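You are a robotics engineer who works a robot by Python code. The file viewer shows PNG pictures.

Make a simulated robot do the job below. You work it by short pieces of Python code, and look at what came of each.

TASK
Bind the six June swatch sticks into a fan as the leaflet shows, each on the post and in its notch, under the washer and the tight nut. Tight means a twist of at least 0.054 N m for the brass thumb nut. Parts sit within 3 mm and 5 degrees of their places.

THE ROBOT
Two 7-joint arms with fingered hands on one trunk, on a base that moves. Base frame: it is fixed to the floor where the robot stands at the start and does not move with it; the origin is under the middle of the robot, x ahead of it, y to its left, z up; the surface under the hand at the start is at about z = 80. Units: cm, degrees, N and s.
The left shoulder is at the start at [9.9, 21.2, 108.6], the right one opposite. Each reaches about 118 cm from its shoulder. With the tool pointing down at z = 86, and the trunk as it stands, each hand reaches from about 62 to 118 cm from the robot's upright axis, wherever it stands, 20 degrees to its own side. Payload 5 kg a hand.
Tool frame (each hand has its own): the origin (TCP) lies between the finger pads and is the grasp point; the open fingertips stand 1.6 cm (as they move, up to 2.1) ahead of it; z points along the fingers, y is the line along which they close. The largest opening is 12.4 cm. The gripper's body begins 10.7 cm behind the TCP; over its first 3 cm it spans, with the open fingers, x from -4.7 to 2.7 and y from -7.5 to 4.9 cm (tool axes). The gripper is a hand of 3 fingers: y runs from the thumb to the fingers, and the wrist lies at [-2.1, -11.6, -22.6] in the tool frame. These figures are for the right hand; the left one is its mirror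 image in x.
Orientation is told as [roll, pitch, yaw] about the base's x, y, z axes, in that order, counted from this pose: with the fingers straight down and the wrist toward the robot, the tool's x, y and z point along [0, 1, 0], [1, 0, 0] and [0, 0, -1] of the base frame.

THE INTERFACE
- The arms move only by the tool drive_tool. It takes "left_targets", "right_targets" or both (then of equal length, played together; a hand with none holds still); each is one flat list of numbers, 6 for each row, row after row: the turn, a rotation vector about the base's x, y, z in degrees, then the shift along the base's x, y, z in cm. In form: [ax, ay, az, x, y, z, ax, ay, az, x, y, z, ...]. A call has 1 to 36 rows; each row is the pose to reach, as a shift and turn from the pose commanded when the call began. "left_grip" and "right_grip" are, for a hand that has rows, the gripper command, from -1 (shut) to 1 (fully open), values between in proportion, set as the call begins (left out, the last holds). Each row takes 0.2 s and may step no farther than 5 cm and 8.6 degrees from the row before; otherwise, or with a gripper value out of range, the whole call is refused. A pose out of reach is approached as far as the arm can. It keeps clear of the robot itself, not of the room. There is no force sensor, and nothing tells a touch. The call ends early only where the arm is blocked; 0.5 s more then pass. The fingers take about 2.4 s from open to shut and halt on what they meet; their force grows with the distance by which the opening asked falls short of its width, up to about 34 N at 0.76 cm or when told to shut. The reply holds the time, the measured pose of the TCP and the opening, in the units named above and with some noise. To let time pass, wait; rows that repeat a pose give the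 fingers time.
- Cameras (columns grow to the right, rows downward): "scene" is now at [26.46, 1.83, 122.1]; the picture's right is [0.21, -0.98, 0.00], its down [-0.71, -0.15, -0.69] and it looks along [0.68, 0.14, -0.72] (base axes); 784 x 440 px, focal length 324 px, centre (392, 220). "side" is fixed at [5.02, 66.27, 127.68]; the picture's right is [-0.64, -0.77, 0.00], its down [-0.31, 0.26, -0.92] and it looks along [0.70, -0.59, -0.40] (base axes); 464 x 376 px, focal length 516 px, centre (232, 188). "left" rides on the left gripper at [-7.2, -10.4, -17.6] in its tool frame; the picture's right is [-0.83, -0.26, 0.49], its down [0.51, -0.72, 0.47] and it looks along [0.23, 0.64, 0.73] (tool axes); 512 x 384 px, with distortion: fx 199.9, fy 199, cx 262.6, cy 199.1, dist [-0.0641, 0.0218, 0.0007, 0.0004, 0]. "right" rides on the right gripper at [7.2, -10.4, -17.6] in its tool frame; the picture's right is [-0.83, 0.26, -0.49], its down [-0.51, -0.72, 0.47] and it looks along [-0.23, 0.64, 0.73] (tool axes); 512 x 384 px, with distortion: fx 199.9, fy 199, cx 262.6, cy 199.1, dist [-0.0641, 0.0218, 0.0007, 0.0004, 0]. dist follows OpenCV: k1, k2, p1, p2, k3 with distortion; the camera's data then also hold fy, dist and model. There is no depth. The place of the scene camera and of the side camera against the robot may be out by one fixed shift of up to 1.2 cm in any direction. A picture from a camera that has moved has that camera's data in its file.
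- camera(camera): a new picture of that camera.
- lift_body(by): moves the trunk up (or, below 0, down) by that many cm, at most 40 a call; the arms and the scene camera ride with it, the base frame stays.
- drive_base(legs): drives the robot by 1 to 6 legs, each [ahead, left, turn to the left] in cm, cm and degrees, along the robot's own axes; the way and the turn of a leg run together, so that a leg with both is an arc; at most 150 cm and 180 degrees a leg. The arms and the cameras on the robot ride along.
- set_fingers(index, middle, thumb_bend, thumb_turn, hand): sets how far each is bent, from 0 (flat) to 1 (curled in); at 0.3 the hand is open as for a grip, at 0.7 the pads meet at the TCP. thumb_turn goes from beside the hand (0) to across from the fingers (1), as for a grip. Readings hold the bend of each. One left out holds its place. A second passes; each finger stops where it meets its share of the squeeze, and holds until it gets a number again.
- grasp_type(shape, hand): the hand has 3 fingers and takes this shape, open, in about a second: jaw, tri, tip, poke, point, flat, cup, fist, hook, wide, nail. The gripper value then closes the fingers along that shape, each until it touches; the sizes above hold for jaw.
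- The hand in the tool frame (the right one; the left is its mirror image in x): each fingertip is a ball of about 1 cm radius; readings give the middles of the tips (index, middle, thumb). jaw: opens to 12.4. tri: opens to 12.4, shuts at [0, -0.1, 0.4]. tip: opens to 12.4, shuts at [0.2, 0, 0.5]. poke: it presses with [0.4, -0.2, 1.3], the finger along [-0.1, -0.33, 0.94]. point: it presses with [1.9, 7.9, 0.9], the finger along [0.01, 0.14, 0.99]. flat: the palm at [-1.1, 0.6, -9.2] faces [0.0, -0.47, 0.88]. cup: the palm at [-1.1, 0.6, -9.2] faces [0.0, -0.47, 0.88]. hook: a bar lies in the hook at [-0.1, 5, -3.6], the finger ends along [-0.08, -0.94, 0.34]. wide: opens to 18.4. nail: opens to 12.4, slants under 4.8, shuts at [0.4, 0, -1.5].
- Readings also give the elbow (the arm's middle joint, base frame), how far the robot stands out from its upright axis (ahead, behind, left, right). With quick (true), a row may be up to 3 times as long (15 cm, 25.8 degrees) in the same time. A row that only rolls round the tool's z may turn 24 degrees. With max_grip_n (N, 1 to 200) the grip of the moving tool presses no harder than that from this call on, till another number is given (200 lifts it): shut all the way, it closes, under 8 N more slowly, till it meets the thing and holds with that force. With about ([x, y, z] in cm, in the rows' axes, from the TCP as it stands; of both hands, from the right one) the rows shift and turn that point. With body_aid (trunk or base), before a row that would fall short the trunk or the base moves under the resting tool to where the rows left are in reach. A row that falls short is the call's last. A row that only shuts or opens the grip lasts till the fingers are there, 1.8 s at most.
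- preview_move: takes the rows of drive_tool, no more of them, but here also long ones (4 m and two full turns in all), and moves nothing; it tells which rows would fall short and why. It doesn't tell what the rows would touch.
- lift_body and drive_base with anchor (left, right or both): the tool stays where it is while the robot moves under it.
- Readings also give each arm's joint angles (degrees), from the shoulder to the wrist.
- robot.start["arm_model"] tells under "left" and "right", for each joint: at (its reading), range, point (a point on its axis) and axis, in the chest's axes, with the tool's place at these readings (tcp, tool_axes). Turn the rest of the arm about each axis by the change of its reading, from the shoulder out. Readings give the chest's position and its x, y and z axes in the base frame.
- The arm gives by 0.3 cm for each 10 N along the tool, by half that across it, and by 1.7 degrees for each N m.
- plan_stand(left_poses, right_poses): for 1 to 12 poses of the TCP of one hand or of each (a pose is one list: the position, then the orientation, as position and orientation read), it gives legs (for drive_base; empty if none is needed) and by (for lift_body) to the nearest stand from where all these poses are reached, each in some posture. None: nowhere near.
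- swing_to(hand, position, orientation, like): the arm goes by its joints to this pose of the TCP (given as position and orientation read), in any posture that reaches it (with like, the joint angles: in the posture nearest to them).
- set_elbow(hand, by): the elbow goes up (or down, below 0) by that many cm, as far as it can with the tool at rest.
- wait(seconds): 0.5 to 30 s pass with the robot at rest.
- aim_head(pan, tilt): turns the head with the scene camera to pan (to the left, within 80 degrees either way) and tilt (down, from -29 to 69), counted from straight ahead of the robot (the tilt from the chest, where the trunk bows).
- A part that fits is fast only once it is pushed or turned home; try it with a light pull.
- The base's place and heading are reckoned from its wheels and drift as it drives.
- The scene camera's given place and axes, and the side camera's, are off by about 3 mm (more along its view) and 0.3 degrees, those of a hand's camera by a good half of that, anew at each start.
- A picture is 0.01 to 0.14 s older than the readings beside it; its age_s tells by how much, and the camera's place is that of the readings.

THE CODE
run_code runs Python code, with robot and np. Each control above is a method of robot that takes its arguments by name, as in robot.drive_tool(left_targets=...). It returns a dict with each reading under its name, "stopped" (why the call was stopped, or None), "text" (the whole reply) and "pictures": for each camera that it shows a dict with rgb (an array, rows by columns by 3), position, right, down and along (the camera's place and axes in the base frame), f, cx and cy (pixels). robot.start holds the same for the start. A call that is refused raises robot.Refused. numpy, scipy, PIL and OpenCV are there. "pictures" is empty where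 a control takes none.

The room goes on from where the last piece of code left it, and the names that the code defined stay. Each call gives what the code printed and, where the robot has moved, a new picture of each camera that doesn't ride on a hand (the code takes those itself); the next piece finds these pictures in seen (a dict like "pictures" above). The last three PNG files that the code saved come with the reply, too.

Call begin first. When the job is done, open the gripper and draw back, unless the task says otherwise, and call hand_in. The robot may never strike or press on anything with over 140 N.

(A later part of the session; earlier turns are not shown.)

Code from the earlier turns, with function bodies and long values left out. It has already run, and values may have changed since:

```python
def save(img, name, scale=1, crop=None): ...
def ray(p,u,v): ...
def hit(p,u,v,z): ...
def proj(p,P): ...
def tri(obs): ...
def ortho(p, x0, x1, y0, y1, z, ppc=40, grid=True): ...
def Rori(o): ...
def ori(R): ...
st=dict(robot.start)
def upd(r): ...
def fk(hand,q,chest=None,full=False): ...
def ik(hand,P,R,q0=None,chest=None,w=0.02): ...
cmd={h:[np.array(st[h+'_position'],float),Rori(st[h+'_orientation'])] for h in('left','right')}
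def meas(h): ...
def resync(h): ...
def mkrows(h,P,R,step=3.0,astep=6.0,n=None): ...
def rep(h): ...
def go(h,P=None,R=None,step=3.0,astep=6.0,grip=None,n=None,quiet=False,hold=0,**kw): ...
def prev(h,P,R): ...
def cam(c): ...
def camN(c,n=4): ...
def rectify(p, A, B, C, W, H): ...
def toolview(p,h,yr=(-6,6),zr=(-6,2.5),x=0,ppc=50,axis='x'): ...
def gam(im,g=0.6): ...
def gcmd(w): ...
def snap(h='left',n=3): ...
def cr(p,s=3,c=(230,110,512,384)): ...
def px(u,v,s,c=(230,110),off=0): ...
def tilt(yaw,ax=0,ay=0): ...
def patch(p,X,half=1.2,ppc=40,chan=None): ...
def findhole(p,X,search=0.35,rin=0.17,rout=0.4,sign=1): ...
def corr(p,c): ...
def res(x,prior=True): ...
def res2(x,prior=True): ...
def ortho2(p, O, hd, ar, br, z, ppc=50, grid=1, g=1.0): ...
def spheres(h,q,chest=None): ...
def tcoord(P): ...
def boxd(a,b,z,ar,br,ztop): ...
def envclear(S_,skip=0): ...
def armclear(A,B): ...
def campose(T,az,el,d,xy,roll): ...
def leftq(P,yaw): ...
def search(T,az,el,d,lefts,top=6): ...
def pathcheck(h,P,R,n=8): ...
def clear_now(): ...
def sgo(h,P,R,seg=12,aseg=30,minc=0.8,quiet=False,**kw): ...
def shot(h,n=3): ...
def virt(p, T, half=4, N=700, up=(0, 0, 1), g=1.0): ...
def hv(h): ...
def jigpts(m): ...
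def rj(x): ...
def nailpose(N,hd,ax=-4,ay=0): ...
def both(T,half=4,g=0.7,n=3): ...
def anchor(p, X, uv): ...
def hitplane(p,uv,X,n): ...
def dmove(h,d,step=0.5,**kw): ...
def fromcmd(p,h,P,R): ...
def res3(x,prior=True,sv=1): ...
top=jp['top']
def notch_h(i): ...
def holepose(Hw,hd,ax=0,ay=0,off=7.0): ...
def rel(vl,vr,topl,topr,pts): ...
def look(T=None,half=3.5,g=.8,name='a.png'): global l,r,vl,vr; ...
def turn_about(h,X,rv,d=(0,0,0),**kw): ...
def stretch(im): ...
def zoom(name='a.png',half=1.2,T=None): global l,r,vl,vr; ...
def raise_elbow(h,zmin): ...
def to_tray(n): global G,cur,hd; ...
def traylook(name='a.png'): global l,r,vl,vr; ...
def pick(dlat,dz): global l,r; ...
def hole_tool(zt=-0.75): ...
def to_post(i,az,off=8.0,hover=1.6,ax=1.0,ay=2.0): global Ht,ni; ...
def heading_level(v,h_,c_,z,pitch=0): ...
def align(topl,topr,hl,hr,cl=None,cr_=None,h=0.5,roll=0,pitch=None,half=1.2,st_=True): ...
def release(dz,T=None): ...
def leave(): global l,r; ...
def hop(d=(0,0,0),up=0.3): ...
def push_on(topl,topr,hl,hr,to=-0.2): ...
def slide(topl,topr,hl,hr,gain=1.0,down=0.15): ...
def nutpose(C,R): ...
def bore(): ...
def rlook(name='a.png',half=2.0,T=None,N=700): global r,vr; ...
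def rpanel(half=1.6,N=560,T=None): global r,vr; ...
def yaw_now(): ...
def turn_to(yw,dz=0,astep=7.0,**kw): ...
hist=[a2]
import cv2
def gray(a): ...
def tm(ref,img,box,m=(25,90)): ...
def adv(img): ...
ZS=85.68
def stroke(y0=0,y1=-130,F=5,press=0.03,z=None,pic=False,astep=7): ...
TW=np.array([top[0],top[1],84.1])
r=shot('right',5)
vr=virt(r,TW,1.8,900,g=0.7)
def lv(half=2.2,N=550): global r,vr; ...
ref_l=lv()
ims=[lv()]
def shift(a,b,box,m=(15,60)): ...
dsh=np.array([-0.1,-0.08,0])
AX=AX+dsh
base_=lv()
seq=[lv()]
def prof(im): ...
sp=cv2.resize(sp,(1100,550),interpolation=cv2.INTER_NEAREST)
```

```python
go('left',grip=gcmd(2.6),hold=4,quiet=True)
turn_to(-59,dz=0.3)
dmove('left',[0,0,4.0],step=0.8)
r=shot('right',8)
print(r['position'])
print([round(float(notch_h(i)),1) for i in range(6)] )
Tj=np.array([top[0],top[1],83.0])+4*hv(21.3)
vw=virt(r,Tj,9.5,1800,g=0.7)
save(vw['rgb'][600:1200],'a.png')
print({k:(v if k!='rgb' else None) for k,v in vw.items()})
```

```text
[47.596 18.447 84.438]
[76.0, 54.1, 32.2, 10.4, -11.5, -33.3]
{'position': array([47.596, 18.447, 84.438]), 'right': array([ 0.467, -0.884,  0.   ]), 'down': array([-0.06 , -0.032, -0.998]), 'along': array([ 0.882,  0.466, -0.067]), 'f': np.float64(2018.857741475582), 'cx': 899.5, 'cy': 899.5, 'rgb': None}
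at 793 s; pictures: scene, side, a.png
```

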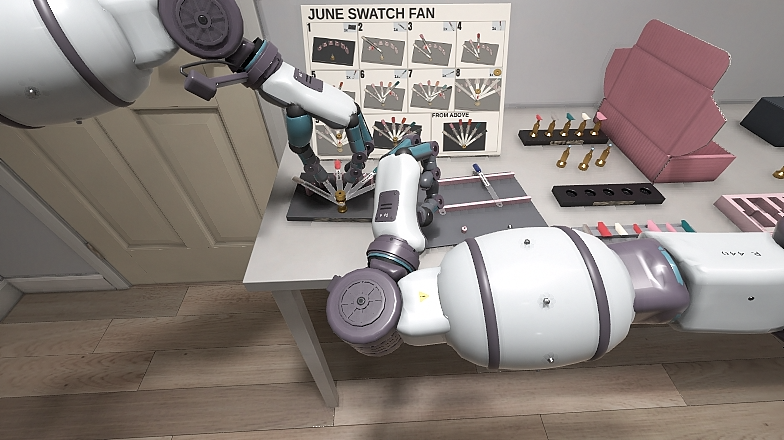

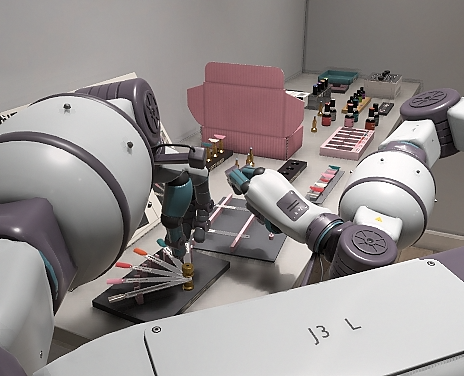

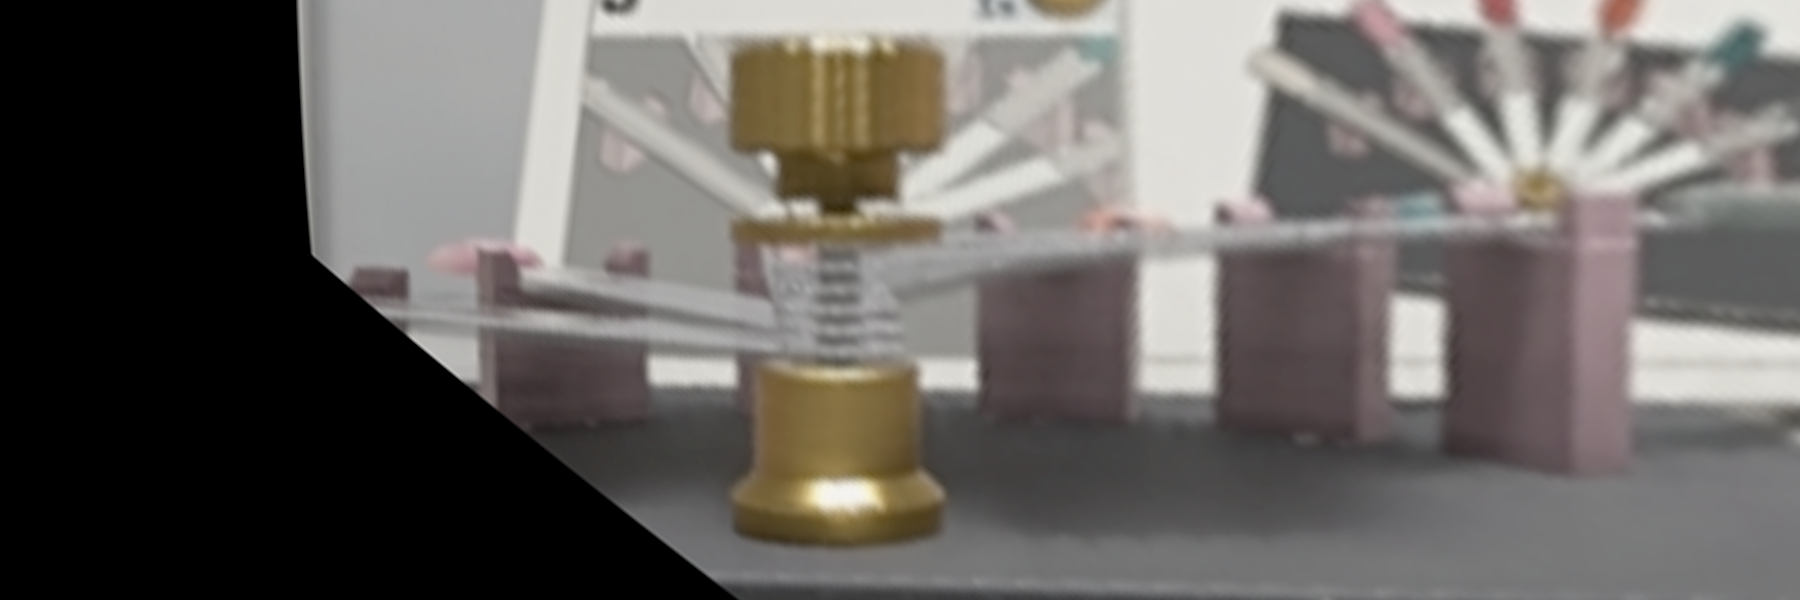

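```python
def zat(p,u,v,rad,ctr):
    d=p['along']+p['right']*(u-p['cx'])/p['f']+p['down']*(v-p['cy'])/p['f']; o=p['position']
    a=d[:2]@d[:2]; b=2*d[:2]@(o[:2]-ctr[:2]); c=(o[:2]-ctr[:2])@(o[:2]-ctr[:2])-rad**2
    t_=(-b+np.sqrt(b*b-4*a*c))/(2*a); return o+t_*d
# post centre in this view
dpost=vw['along']+vw['right']*(838-vw['cx'])/vw['f']; 
ctr=vw['position']+dpost/np.linalg.norm(dpost[:2])*np.linalg.norm(top[:2]-vw['position'][:2]); print(ctr)
for nm,u,vt,vb in (('T1r',385,269,None),('T2l',495,251,428),('T2r',635,251,423),('T4l',990,217,418),('T5l',1225,203,429),('T5r',1358,201,442),('T6l',1455,185,452),('T6r',1573,195,472)):
    A_=zat(vw,u,vt+600,7.9,ctr); B_=zat(vw,u,vb+600,7.9,ctr) if vb else None
    print(nm,np.round(A_,2),None if B_ is None else (round(B_[2],2),round(A_[2]-B_[2],2)))
dd=np.linalg.norm(top[:2]-vw['position'][:2])
for nm,v in (('nut top',42),('knurl bot',153),('boss bot',200),('washer top',218),('washer bot',240),('shoulder',363)):
    d=vw['along']+vw['right']*(838-vw['cx'])/vw['f']+vw['down']*(v+600-vw['cy'])/vw['f']
    print(nm,round((vw['position']+d/np.linalg.norm(d[:2])*dd)[2],2))
save(vw['rgb'][740:1120,1150:1800],'a.png',scale=2)
save(vw['rgb'][600:1120,300:1000],'b.png',scale=2)
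```

```text
[62.634 26.986 83.269]
T1r [65.26 34.44 83.23] None
T2l [66.52 33.87 83.4 ] (np.float64(81.28), np.float64(2.11))
T2r [67.93 32.85 83.36] (np.float64(81.24), np.float64(2.12))
T4l [70.24 29.14 83.77] (np.float64(81.27), np.float64(2.5))
T5l [70.49 26.19 83.97] (np.float64(81.28), np.float64(2.68))
T5r [70.14 24.51 84.01] (np.float64(81.28), np.float64(2.73))
T6l [69.63 23.32 84.2 ] (np.float64(81.31), np.float64(2.89))
T6r [68.72 21.95 84.12] (np.float64(81.32), np.float64(2.79))
nut top 85.46
knurl bot 84.52
boss bot 84.12
washer top 83.97
washer bot 83.78
shoulder 82.72
at 793 s; pictures: a.png, b.png
```

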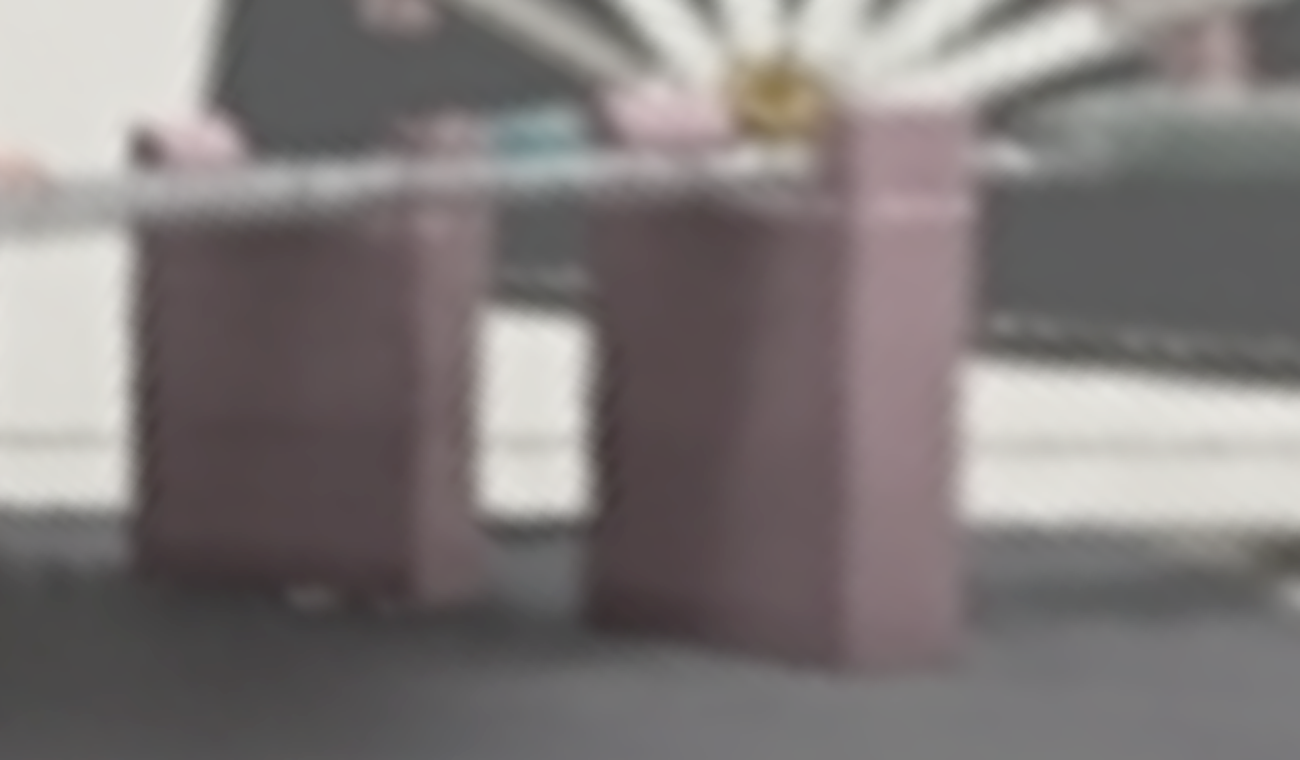

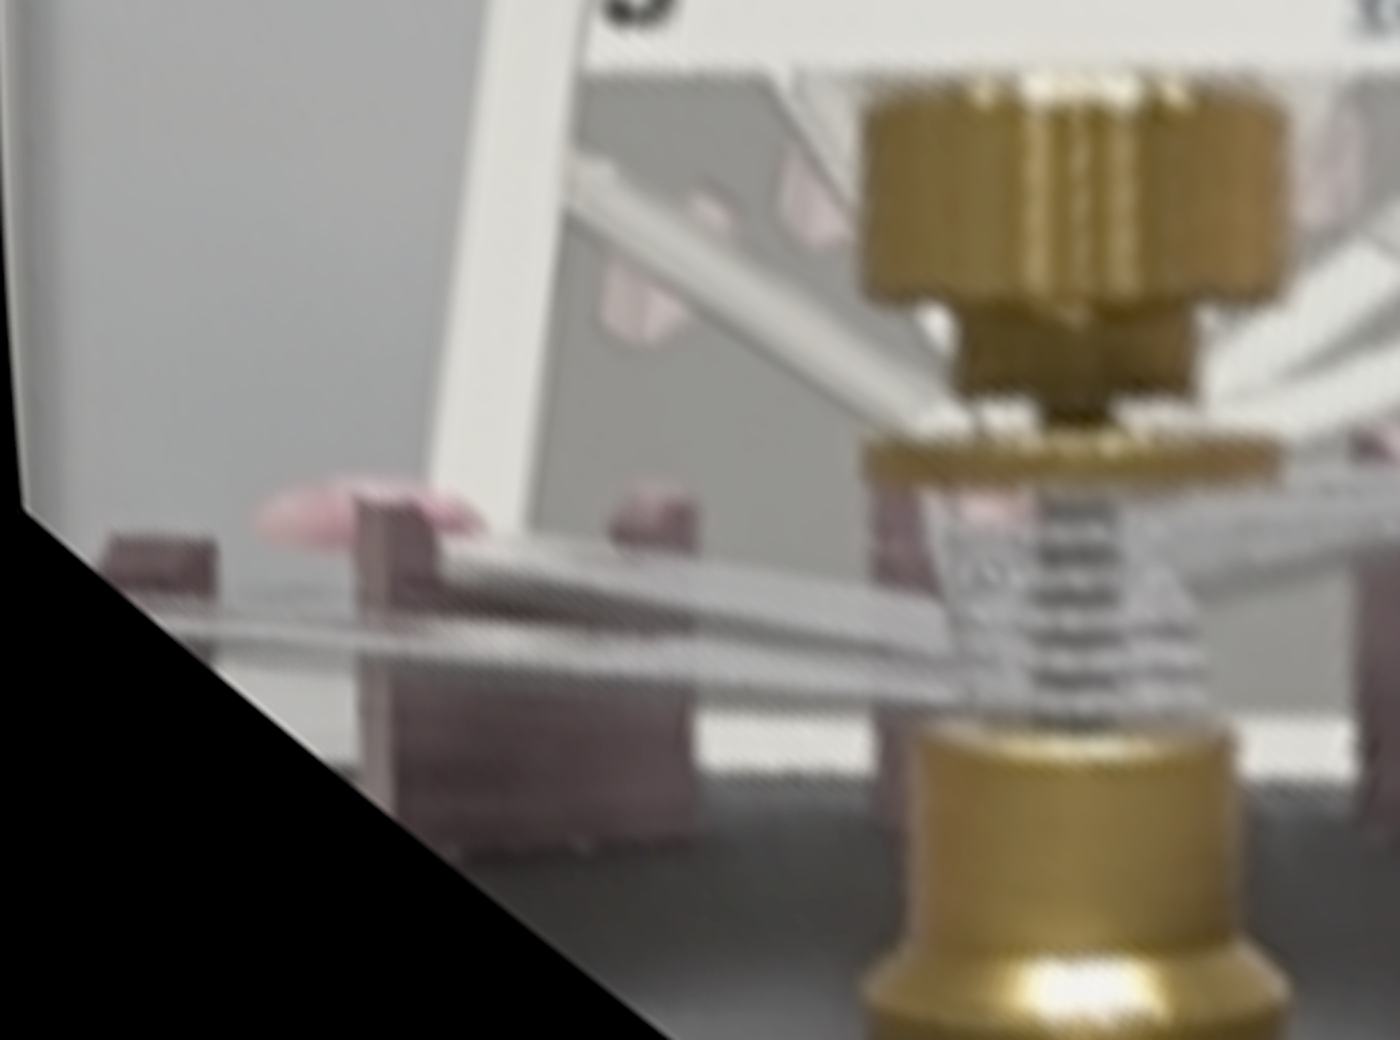

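```python
rows_=[]
for h_ in hist:
    n_=tm(hist[0],h_,(105,150,440,235))
    M=np.float32([[1,0,-n_[0]],[0,1,-n_[1]]]); w_=cv2.warpAffine(h_,M,(560,560))
    p_=w_[215:310,100:450].astype(np.float32).mean(0,keepdims=True)
    rows_.append(np.repeat(np.clip((p_-30)*2,0,255),40,0).astype(np.uint8))
sp=np.vstack(rows_); sp=cv2.resize(sp,(1050,600),interpolation=cv2.INTER_NEAREST)
save(sp,'a.png')
```

```text
at 793 s; pictures: a.png
```

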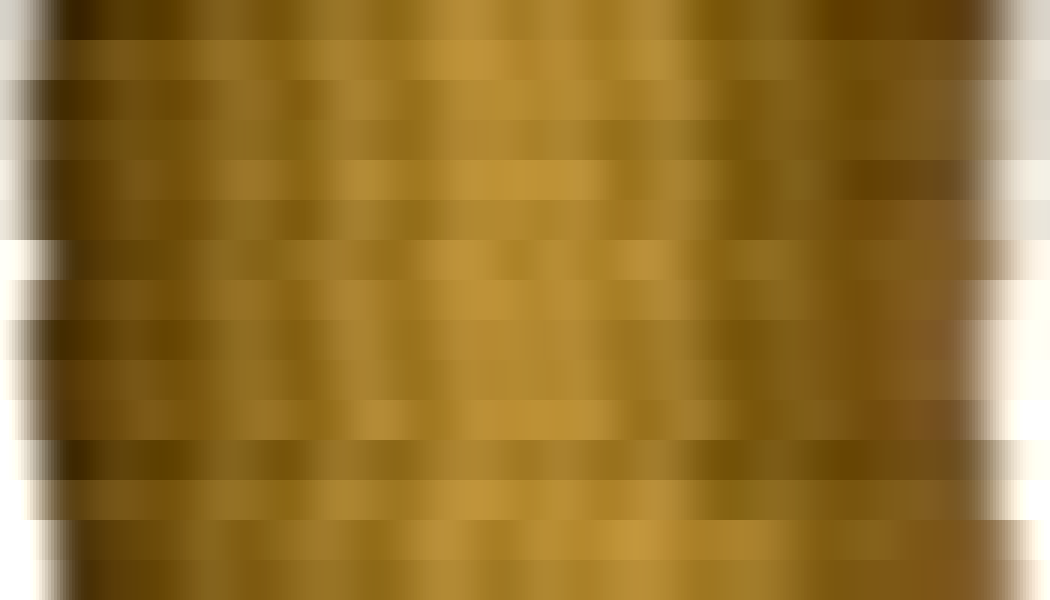

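```python
def prof2(im,base):
    n_=shift(base,im,(150,450,380,520),m=(30,20))
    M=np.float32([[1,0,-n_[0]],[0,1,-n_[1]]]); w_=cv2.warpAffine(im,M,(550,550))
    p_=w_[150:225,130:400].astype(np.float32).mean(0,keepdims=True)
    return np.repeat(np.clip((p_-30)*1.8,0,255),18,0).astype(np.uint8)
def twist_test(ya,yb,stp,F,z=None,name='a.png'):
    z=ZS if z is None else z
    dmove('left',[0,0,z+0.25-cmd['left'][0][2]],step=0.8)
    turn_to(ya)
    dmove('left',[0,0,-0.25],step=0.25)
    b_=lv()
    go('left',grip=-1,hold=5,max_grip_n=F,quiet=True)
    s_=[lv()]
    print(st['left_width'],st['left_fingertips'],st['left_position'],st['left_orientation'])
    for yw in np.arange(ya+stp,yb+stp/2,stp):
        turn_to(yw,astep=3)
        s_.append(lv())
        tw=shift(b_,s_[-1],(395,400,470,520),m=(40,20)); n_=shift(b_,s_[-1],(150,450,380,520),m=(30,20))
        print(yw,st['left_width'],st['left_fingertips'],st['left_orientation'],'tower',np.round(tw-n_,1),'post',np.round(n_,1))
    go('left',grip=gcmd(2.4),hold=3,quiet=True)
    s_.append(lv())
    sp=np.vstack([prof2(i,b_) for i in [b_]+s_])
    sp=cv2.resize(sp,(1100,550),interpolation=cv2.INTER_NEAREST)
    save(np.vstack([sp,np.hstack([s_[0],s_[-2]])]),name)
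    return b_,s_
b_,s_=twist_test(-66,-38,2.5,5)
```

```text
1.09 [[-1.23, 1.29, 0.52], [1.17, 1.32, 0.43], [-0.09, -1.68, 0.28]] [62.45, 26.93, 85.51] [-0.2, -2.1, -66.1]
-63.5 1.03 [[-1.22, 1.37, 0.45], [1.2, 1.38, 0.39], [-0.09, -1.68, 0.28]] [-0.2, -2.0, -63.5] tower [0.2 0.4] post [-3.5 -2.6]
-61.0 1.04 [[-1.22, 1.37, 0.45], [1.31, 1.36, 0.41], [0.06, -1.61, 0.27]] [-0.4, -2.1, -61.0] tower [0.7 0.2] post [-1.8 -1.9]
-58.5 1.04 [[-1.22, 1.37, 0.45], [1.31, 1.36, 0.41], [0.06, -1.61, 0.27]] [-0.3, -2.1, -58.6] tower [-0.3  0.2] post [-2.8 -2.9]
-56.0 1.03 [[-1.22, 1.37, 0.45], [1.31, 1.36, 0.41], [0.06, -1.61, 0.27]] [0.2, -2.2, -56.1] tower [ 0.1 -0.3] post [-1.   2.2]
-53.5 1.09 [[-1.22, 1.37, 0.45], [1.24, 1.35, 0.47], [0.06, -1.61, 0.27]] [0.2, -2.2, -53.6] tower [-0.4 -0.1] post [-1.   0.8]
-51.0 1.05 [[-1.22, 1.37, 0.45], [1.28, 1.3, 0.55], [0.06, -1.61, 0.27]] [0.2, -2.2, -51.2] tower [-0.5 -0.1] post [-0.7 -2. ]
-48.5 1.04 [[-1.31, 1.19, 0.46], [1.28, 1.3, 0.55], [0.06, -1.61, 0.27]] [0.2, -2.2, -48.6] tower [-0.2  0.2] post [-0.7 -1.5]
-46.0 1.04 [[-1.31, 1.19, 0.46], [1.28, 1.3, 0.55], [0.06, -1.61, 0.27]] [0.1, -2.1, -46.1] tower [-0.6 -0.5] post [-1.7  0.9]
-43.5 0.93 [[-1.31, 1.19, 0.46], [1.28, 1.3, 0.55], [0.06, -1.61, 0.27]] [0.1, -2.1, -43.5] tower [-0.4 -0.2] post [-1.2 -0.2]
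-41.0 0.88 [[-1.31, 1.19, 0.46], [1.28, 1.3, 0.55], [-0.02, -1.6, 0.43]] [0.2, -2.2, -41.2] tower [-0.4 -0.1] post [-0.  -1.7]
-38.5 0.88 [[-1.31, 1.19, 0.46], [1.28, 1.3, 0.55], [0.02, -1.57, 0.32]] [0.2, -2.0, -38.6] tower [-0.2 -0.1] post [-0.5 -1.9]
at 806 s; pictures: scene, side, a.png
```

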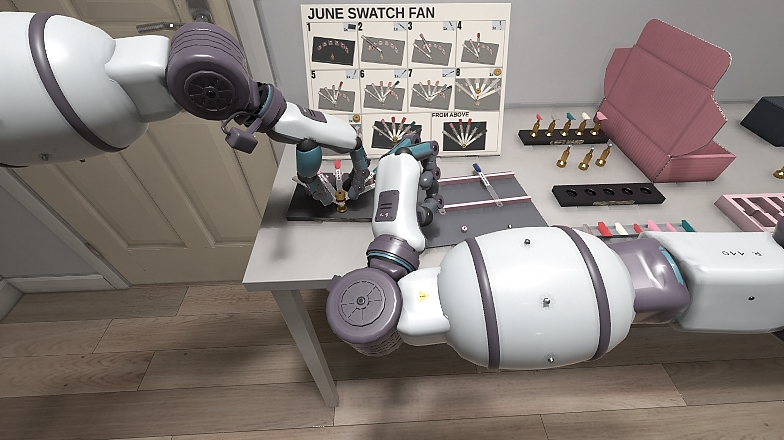

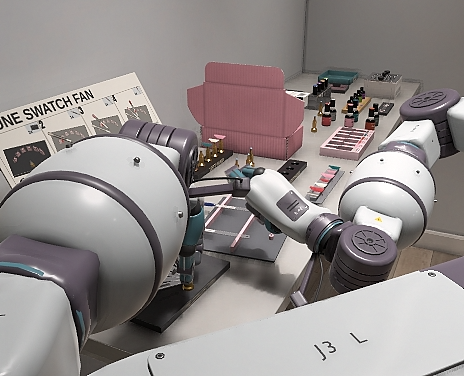

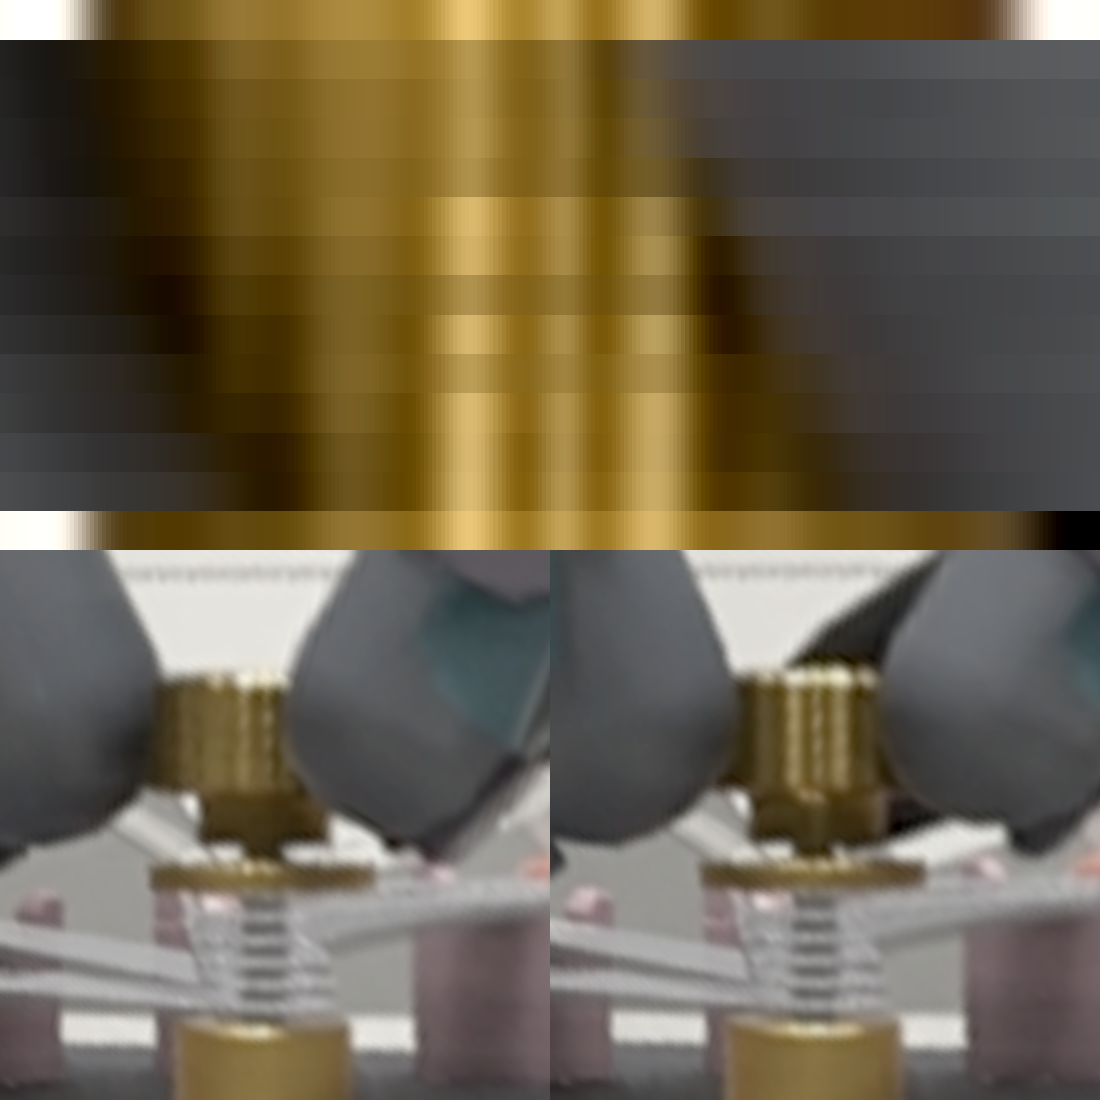

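```python
def lvh():
    global r,vr
    r=shot('right',5); vr=virt(r,TW+np.array([0,0,0.2]),2.2,550,g=0.7); return vr['rgb']
def edges(im):
    g_=im.astype(np.float32); 
    n_=shift(ref_l,im,(150,450,380,520),m=(30,20))
    kb=shift(ref_l,im,(150,215,215,275),m=(12,25)); kb2=shift(ref_l,im,(310,215,385,275),m=(12,25)); bb=shift(ref_l,im,(195,270,335,303),m=(12,25))
    return 'down by',np.round(np.array([kb[1]-n_[1],kb2[1]-n_[1],bb[1]-n_[1]])/125,3),'post',np.round(n_,1)
def lookup():
    z=cmd['left'][0][2]
    dmove('left',[0,0,ZS+1.7-z],step=0.8)
    im=lvh(); print(edges(im)); return im
turn_to(-59,dz=0.25)
L=[lookup()]
for k in range(2):
    dmove('left',[0,0,ZS+0.2-cmd['left'][0][2]],step=0.8)
    stroke(y0=-130,y1=-10,F=5,press=0)
    L.append(lookup())
save(np.hstack(L),'a.png')
```

```text
('down by', array([-0.011, -0.   , -0.011]), 'post', array([ 4.2, -1.3]))
w 0.68 0.74 tips [[-1.21, 1.2, 0.55], [1.23, 1.24, 0.56], [-0.02, -1.7, 0.4]] [[-1.21, 1.2, 0.55], [1.35, 1.13, 0.45], [-0.11, -1.66, 0.23]] pos [62.67, 26.87, 85.65] [62.34, 26.83, 85.82] [-0.2, -2.4, -10.0] None
('down by', array([-0.026, -0.015, -0.027]), 'post', array([ 4.8, -0.9]))
w 0.95 0.8 tips [[-1.22, 1.21, 0.57], [1.24, 1.3, 0.5], [0.07, -1.56, 0.22]] [[-1.26, 1.2, 0.48], [1.24, 1.3, 0.5], [0.05, -1.6, 0.27]] pos [62.73, 26.89, 85.57] [62.37, 26.93, 85.61] [-0.2, -2.1, -9.9] None
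('down by', array([-0.073, -0.04 , -0.055]), 'post', array([ 7.9, -2.9]))
at 837 s; pictures: scene, side, a.png
```

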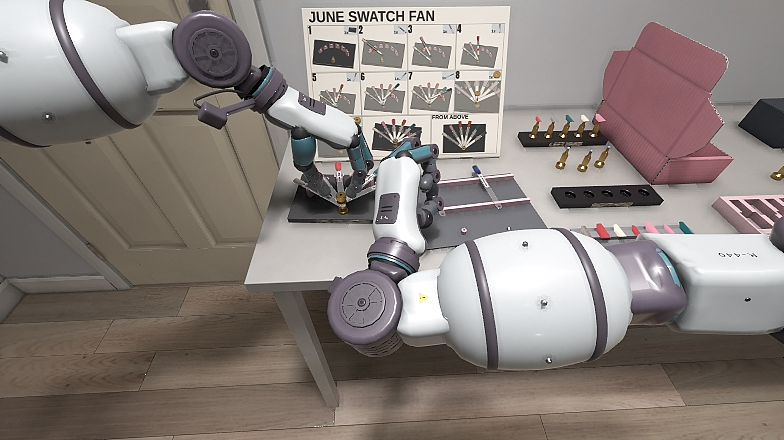

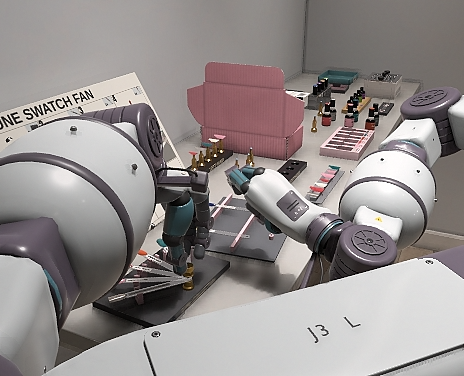

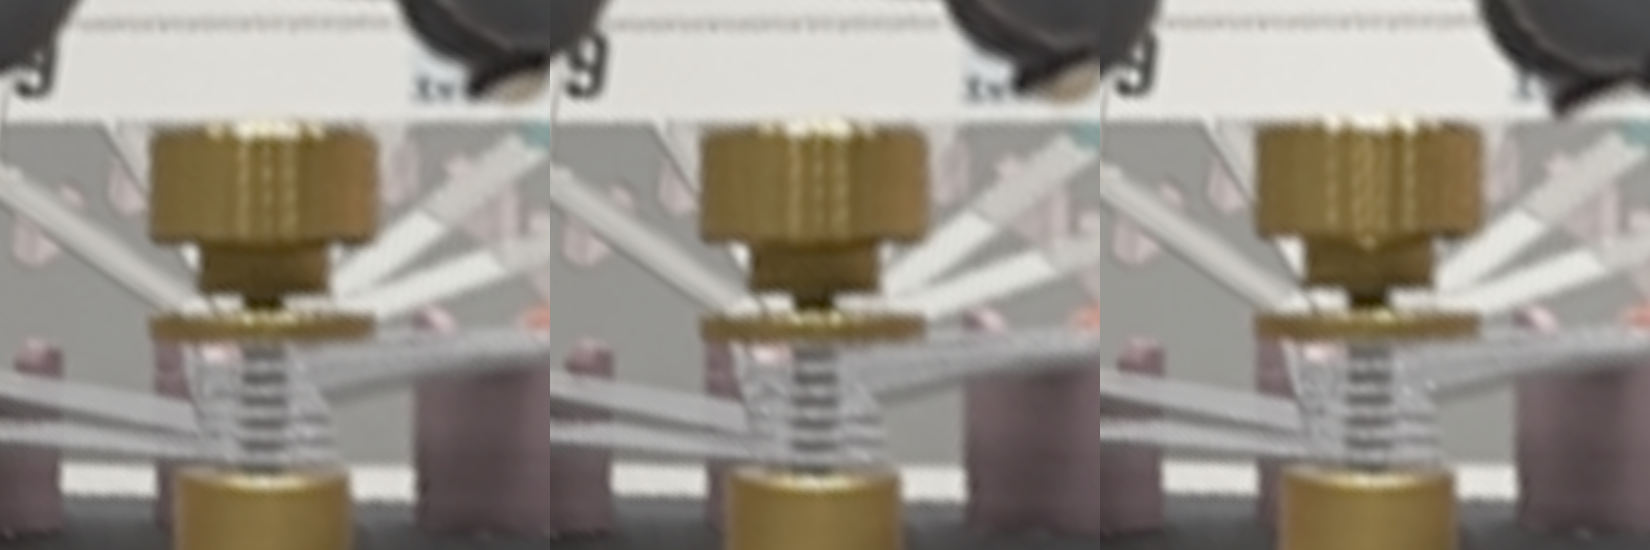

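```python
b_,s_=twist_test(-40,-65,-2.5,5)
turn_to(-59,dz=0.25)
L.append(lookup())
```

```text
0.92 [[-1.16, 1.36, 0.48], [1.17, 1.36, 0.51], [0.03, -1.62, 0.33]] [62.44, 26.91, 85.64] [0.1, -2.0, -40.3]
-42.5 0.98 [[-1.16, 1.36, 0.48], [1.17, 1.36, 0.51], [-0.06, -1.63, 0.32]] [0.3, -2.1, -42.3] tower [-0.9 -0.1] post [ 0.7 -2. ]
-45.0 0.96 [[-1.16, 1.36, 0.48], [1.18, 1.33, 0.51], [-0.06, -1.63, 0.32]] [0.3, -2.1, -45.0] tower [-0.4  0.2] post [ 0.2 -0.7]
-47.5 0.82 [[-1.16, 1.36, 0.48], [1.18, 1.33, 0.51], [0.02, -1.63, 0.39]] [0.3, -2.2, -47.4] tower [-0.4  0.1] post [-0.3 -0.2]
-50.0 0.79 [[-1.23, 1.32, 0.43], [1.25, 1.3, 0.36], [0.02, -1.63, 0.39]] [0.2, -2.1, -50.0] tower [-0.8 -0.1] post [-2.4 -0.2]
-52.5 0.79 [[-1.23, 1.32, 0.43], [1.25, 1.3, 0.36], [0.02, -1.63, 0.39]] [0.2, -2.0, -52.5] tower [-0.1  1.5] post [-1.3 -8.4]
-55.0 0.79 [[-1.23, 1.32, 0.43], [1.25, 1.3, 0.36], [0.02, -1.63, 0.39]] [0.2, -2.1, -54.8] tower [-0.2  0. ] post [0.6 0.1]
-57.5 0.79 [[-1.21, 1.4, 0.46], [1.25, 1.3, 0.36], [0.02, -1.63, 0.39]] [0.2, -2.1, -57.4] tower [-0.6  0.3] post [ 0.4 -0.3]
-60.0 0.79 [[-1.21, 1.4, 0.46], [1.25, 1.3, 0.36], [0.02, -1.63, 0.39]] [0.2, -2.1, -60.1] tower [0.4 0.6] post [-0.6 -0.7]
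-62.5 0.79 [[-1.21, 1.4, 0.46], [1.25, 1.3, 0.36], [0.02, -1.63, 0.39]] [0.2, -2.2, -62.6] tower [0.  0.5] post [-0.4 -0.8]
-65.0 0.79 [[-1.23, 1.24, 0.47], [1.25, 1.3, 0.36], [0.02, -1.63, 0.39]] [-0.3, -2.2, -65.1] tower [0.7 0.9] post [-0.2  0.1]
('down by', array([-0.054, -0.027, -0.042]), 'post', array([ 9. , -2.2]))
at 850 s; pictures: scene, side, a.png
```

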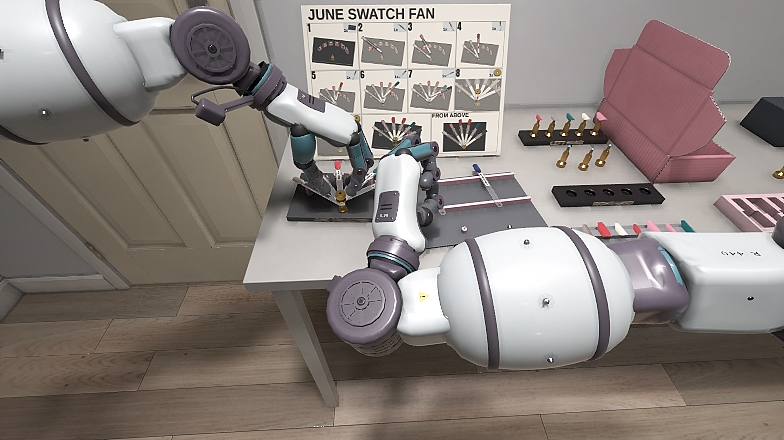

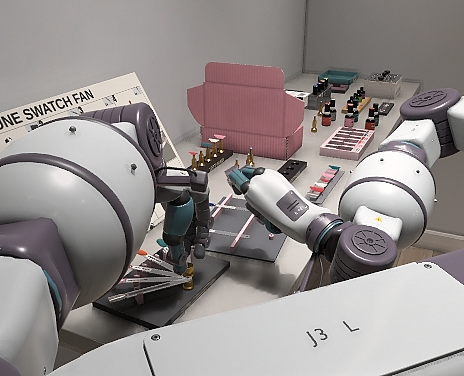

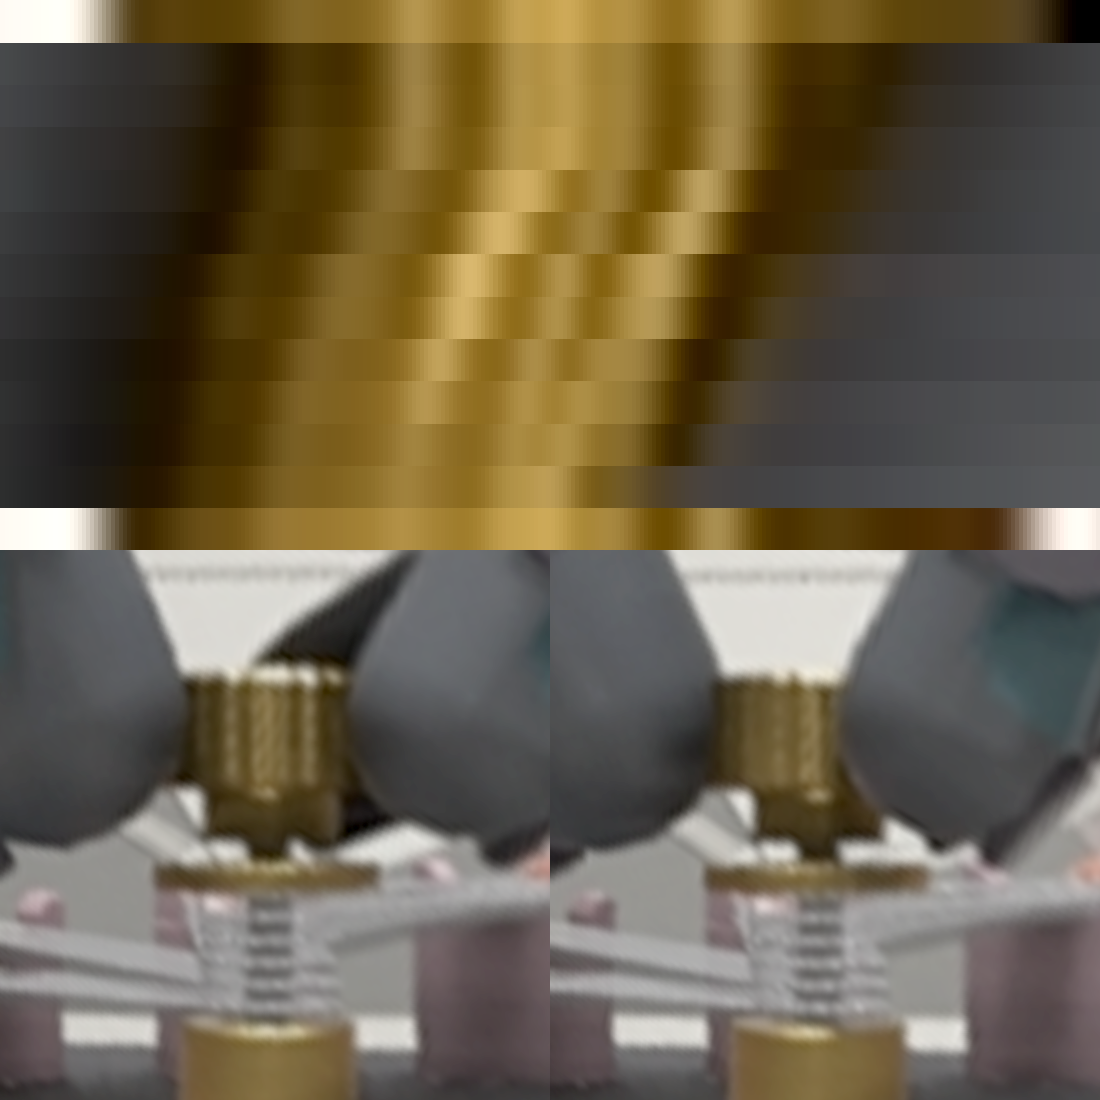

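```python
def qstroke(y0,y1,F=5,press=0.0,z=None):
    z=ZS if z is None else z
    turn_to(y0,dz=z+0.2-cmd['left'][0][2],astep=8)
    dmove('left',[0,0,-0.2],step=0.2)
    go('left',grip=-1,hold=3,max_grip_n=F,quiet=True)
    w0=st['left_width']; f0=np.array(st['left_fingertips'])
    turn_to(y1,dz=-press,astep=7)
    f1=np.array(st['left_fingertips'])
    print('w',w0,st['left_width'],'y',f0[:,1],f1[:,1],'thx',f0[2,0],f1[2,0],st['left_position'],st['stopped'])
    go('left',grip=gcmd(2.4),hold=2,quiet=True)
    dmove('left',[0,0,z+0.2-cmd['left'][0][2]],step=0.3)
def check():
    turn_to(-59,astep=8); im=lookup(); dmove('left',[0,0,ZS+0.4-cmd['left'][0][2]],step=0.8); return im
dmove('left',[0,0,ZS+0.4-cmd['left'][0][2]],step=0.8)
for k in range(6):
    qstroke(-130,0,press=-0.025,z=85.8)
L.append(check())
for k in range(3):
    qstroke(-130,0,press=-0.025,z=85.9)
L.append(check())
save(np.hstack(L[-3:]),'a.png')
```

```text
w 0.53 0.57 y [ 1.19  1.29 -1.54] [ 1.13  1.18 -1.54] thx 0.05 0.05 [62.42, 26.68, 85.91] None
w 0.55 0.53 y [ 1.31  1.32 -1.5 ] [ 1.31  1.32 -1.5 ] thx 0.04 0.04 [62.34, 26.77, 85.89] None
w 0.42 0.48 y [ 1.25  1.36 -1.48] [ 1.25  1.31 -1.48] thx 0.01 0.01 [62.49, 26.58, 85.92] None
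w 0.9 0.81 y [ 1.24  1.35 -1.6 ] [ 1.22  1.35 -1.5 ] thx 0.02 -0.07 [62.26, 26.83, 85.75] None
w 0.91 0.78 y [ 1.21  1.16 -1.73] [ 1.31  1.09 -1.59] thx -0.05 0.0 [62.4, 26.73, 85.87] None
w 1.0 0.88 y [ 1.17  1.43 -1.62] [ 1.05  1.31 -1.62] thx -0.01 -0.01 [62.51, 26.69, 85.87] None
('down by', array([-0.148, -0.148, -0.148]), 'post', array([16.4, -1.5]))
w 0.85 0.96 y [ 1.22  1.33 -1.7 ] [ 1.18  1.33 -1.55] thx 0.05 0.05 [62.42, 26.71, 85.83] None
w 0.96 0.89 y [ 1.27  1.35 -1.57] [ 1.15  1.33 -1.57] thx 0.01 0.01 [62.43, 26.69, 85.98] None
w 0.62 0.74 y [ 1.23  1.19 -1.63] [ 1.28  1.18 -1.52] thx -0.18 -0.08 [62.35, 26.82, 85.83] None
('down by', array([-0.139,  0.096, -0.139]), 'post', array([19.3, -2.6]))
at 971 s; pictures: scene, side, a.png
```

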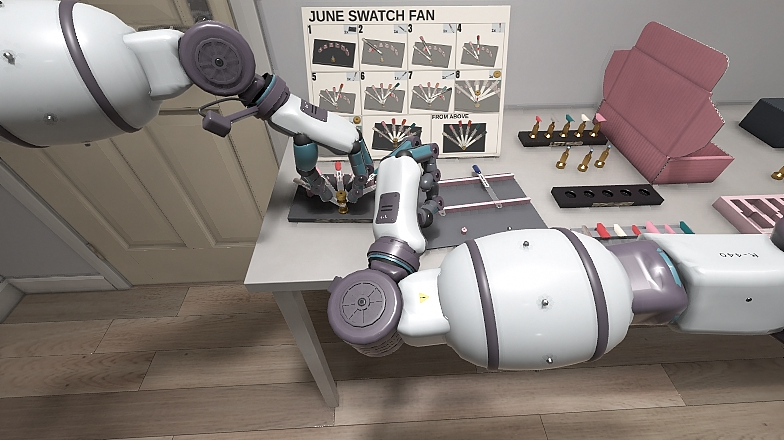

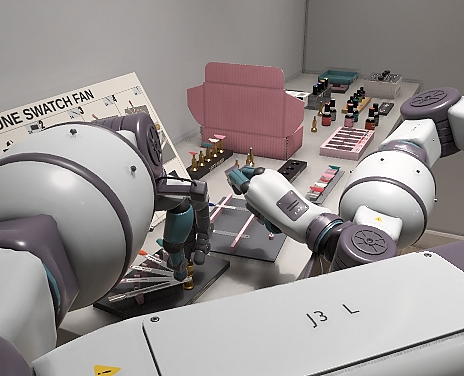

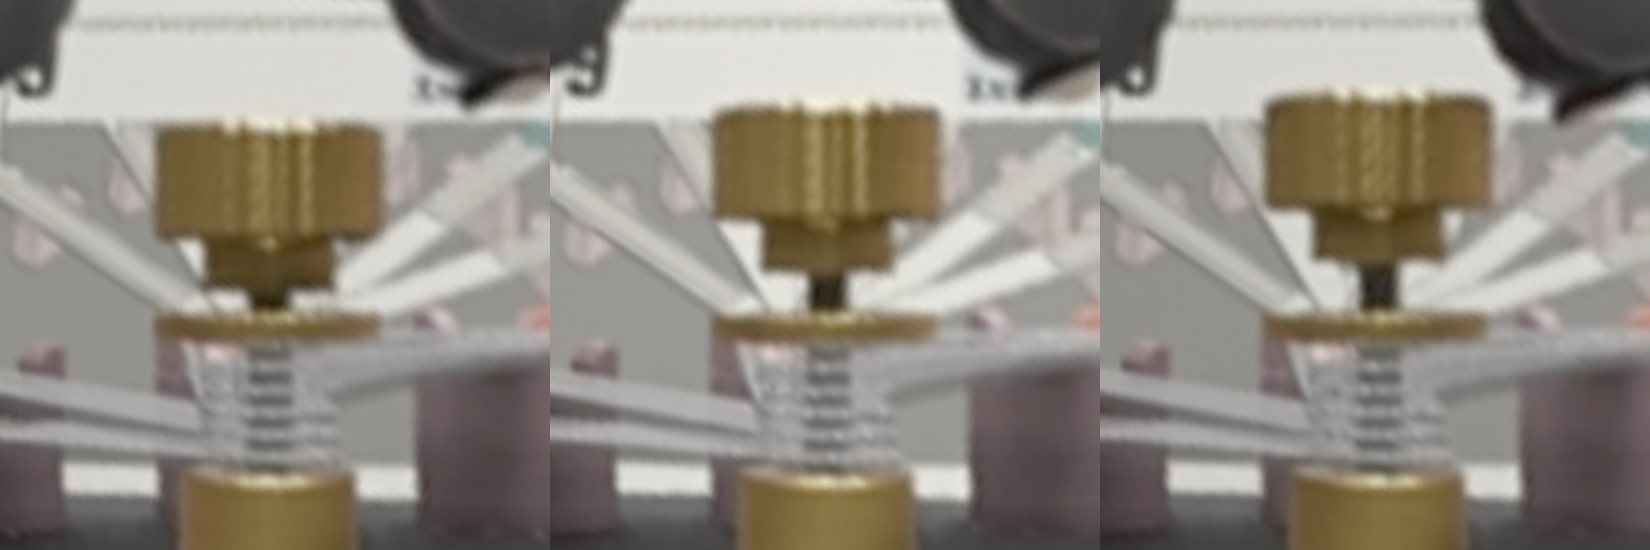

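```python
def nuth(im):
    n_=shift(ref_l,im,(150,450,380,520),m=(40,20))
    M=np.float32([[1,0,-n_[0]],[0,1,-n_[1]]]); w_=cv2.warpAffine(im,M,(550,550)).astype(np.float32)
    cols=list(range(210,232))+list(range(298,320))
    p_=w_[:,cols,2].mean(1); p_=np.convolve(p_,np.ones(3)/3,'same')
    g_=np.diff(p_)
    j=235+np.argmax(g_[235:312]); a,b,c=g_[j-1:j+2]; e=j+0.5+0.5*(a-c)/(a-2*b+c)
    cols=list(range(160,185))+list(range(345,370))
    p2=w_[:,cols,2].mean(1); p2=np.convolve(p2,np.ones(3)/3,'same'); g2=np.diff(p2)
    j=185+np.argmax(g2[185:275]); a,b,c=g2[j-1:j+2]; e2=j+0.5+0.5*(a-c)/(a-2*b+c)
    return 'boss',round(float(e),1),'knurl',round(float(e2),1),'post',np.round(n_,1)
def edges(im): return nuth(im)
for im in [ref_l]+L: print(nuth(im))
dsh=0.1*hv(-60); AX=AX+dsh
dmove('left',dsh+np.array([0,0,0.2]),step=0.3)
for k in range(2):
    qstroke(-130,0,press=-0.025,z=85.95)
    L.append(check())
dmove('left',[0,0,85.95-cmd['left'][0][2]],step=0.3)
go('left',grip=-1,hold=3,max_grip_n=5,quiet=True)
i0=lv()
dmove('left',[0,0,0.25],step=0.15)
i1=lv(); print(st['left_position'],cmd['left'][0])
save(np.hstack([L[-1],i0,i1]),'a.png')
```

```text
('boss', 297.0, 'knurl', 247.6, 'post', array([0., 0.]))
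('boss', 296.2, 'knurl', 246.5, 'post', array([ 4.2, -1.3]))
('boss', 294.5, 'knurl', 244.6, 'post', array([ 4.8, -0.9]))
('boss', 291.2, 'knurl', 241.0, 'post', array([ 7.9, -2.9]))
('boss', 292.1, 'knurl', 242.2, 'post', array([ 9. , -2.2]))
('boss', 273.1, 'knurl', 222.8, 'post', array([16.4, -1.5]))
('boss', 263.7, 'knurl', 212.8, 'post', array([19.3, -2.6]))
w 0.71 0.78 y [ 1.45  1.23 -1.52] [ 1.3   1.23 -1.49] thx -0.01 -0.09 [62.26, 26.83, 85.99] None
('boss', 262.2, 'knurl', 210.7, 'post', array([17.6, -2.7]))
w 0.8 0.79 y [ 1.18  1.21 -1.58] [ 1.24  1.21 -1.58] thx -0.07 -0.07 [62.55, 26.69, 85.98] None
('boss', 261.7, 'knurl', 211.1, 'post', array([16.5, -2.1]))
[62.66, 26.91, 86.3] [62.568 26.754 86.2  ]
at 1005 s; pictures: scene, side, a.png
```

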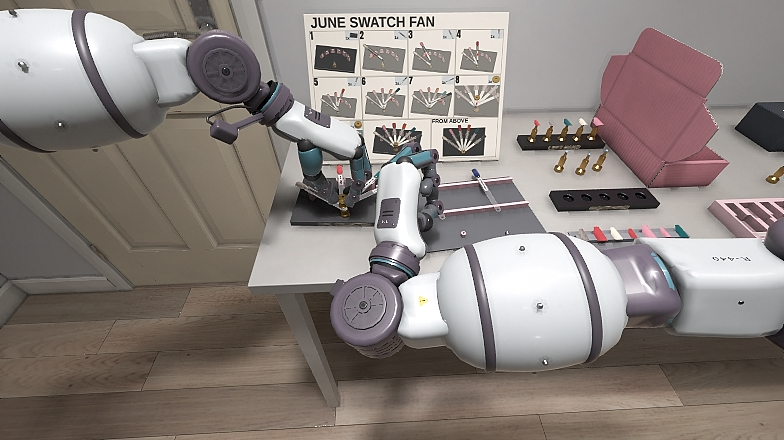

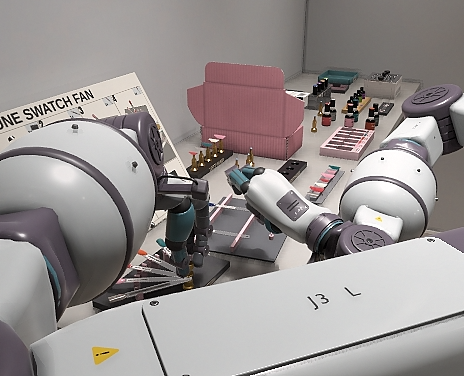

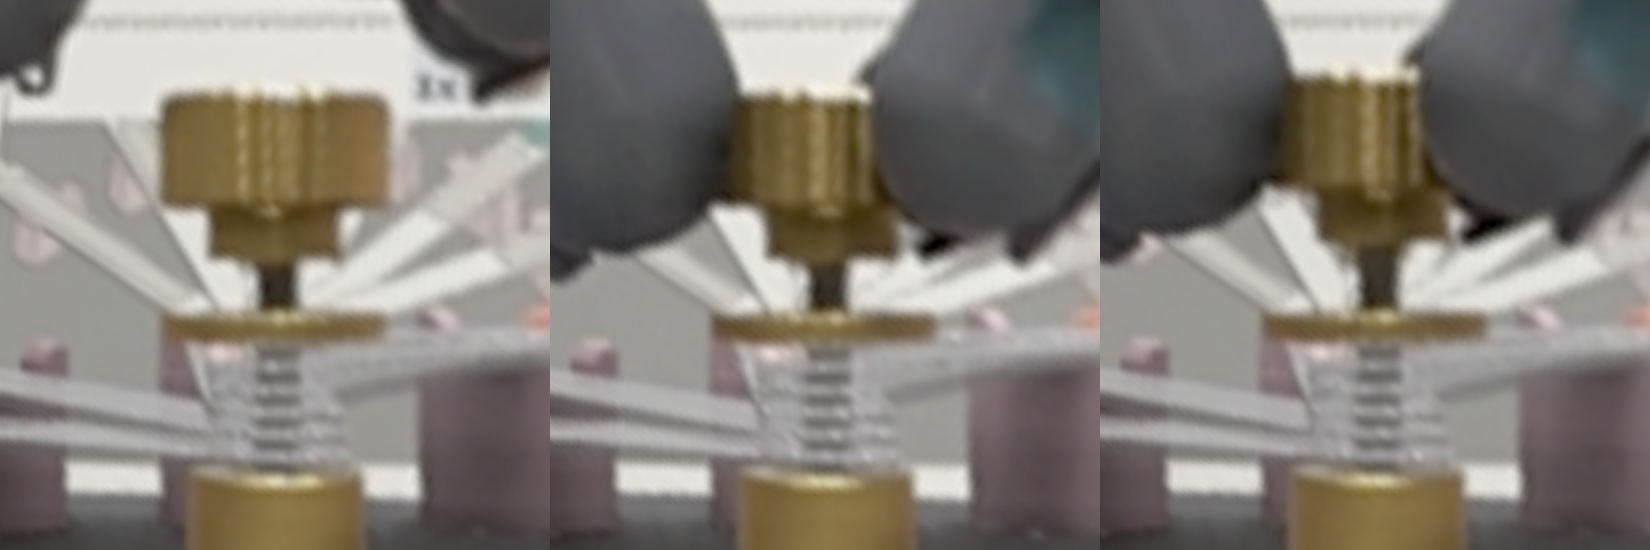

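```python
dmove('left',[0,0,-0.35],step=0.15)
go('left',grip=gcmd(2.4),hold=3,quiet=True)
L.append(check())
for k in range(3):
    qstroke(0,-130,press=0.12,z=85.92)
    L.append(check())
for k in range(4):
    qstroke(0,-130,press=0.03,z=85.82)
L.append(check())
save(np.hstack([L[-5],L[-2],L[-1]]),'a.png')
```

```text
('boss', 262.3, 'knurl', 211.2, 'post', array([17.8, -0.8]))
w 0.63 0.46 y [ 1.32  1.29 -1.47] [ 1.32  1.21 -1.47] thx -0.02 -0.02 [62.89, 26.74, 85.9] None
('boss', 264.9, 'knurl', 214.2, 'post', array([17.5, -1.3]))
w 0.6 0.73 y [ 1.29  1.21 -1.64] [ 1.29  1.1  -1.62] thx 0.02 0.03 [62.81, 26.69, 85.9] None
('boss', 268.0, 'knurl', 217.5, 'post', array([28.6, -1.6]))
w 0.63 0.57 y [ 1.38  1.13 -1.55] [ 1.29  1.17 -1.55] thx 0.01 0.01 [62.84, 26.74, 85.86] None
('boss', 270.5, 'knurl', 221.0, 'post', array([28.8, -1. ]))
w 0.44 0.44 y [ 1.21  1.33 -1.59] [ 1.15  1.22 -1.59] thx 0.03 0.03 [62.81, 26.7, 85.92] None
w 0.68 0.77 y [ 1.34  1.25 -1.59] [ 1.2   1.16 -1.56] thx -0.01 -0.03 [62.76, 26.77, 85.83] None
w 0.8 0.59 y [ 1.4   1.24 -1.44] [ 1.28  1.24 -1.51] thx -0.05 0.09 [62.65, 26.74, 85.88] None
w 0.76 0.78 y [ 1.42  1.41 -1.38] [ 1.3   1.29 -1.47] thx 0.02 -0.02 [62.74, 26.77, 85.82] None
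('boss', 283.8, 'knurl', 234.4, 'post', array([40. , -2.8]))
at 1107 s; pictures: scene, side, a.png
```

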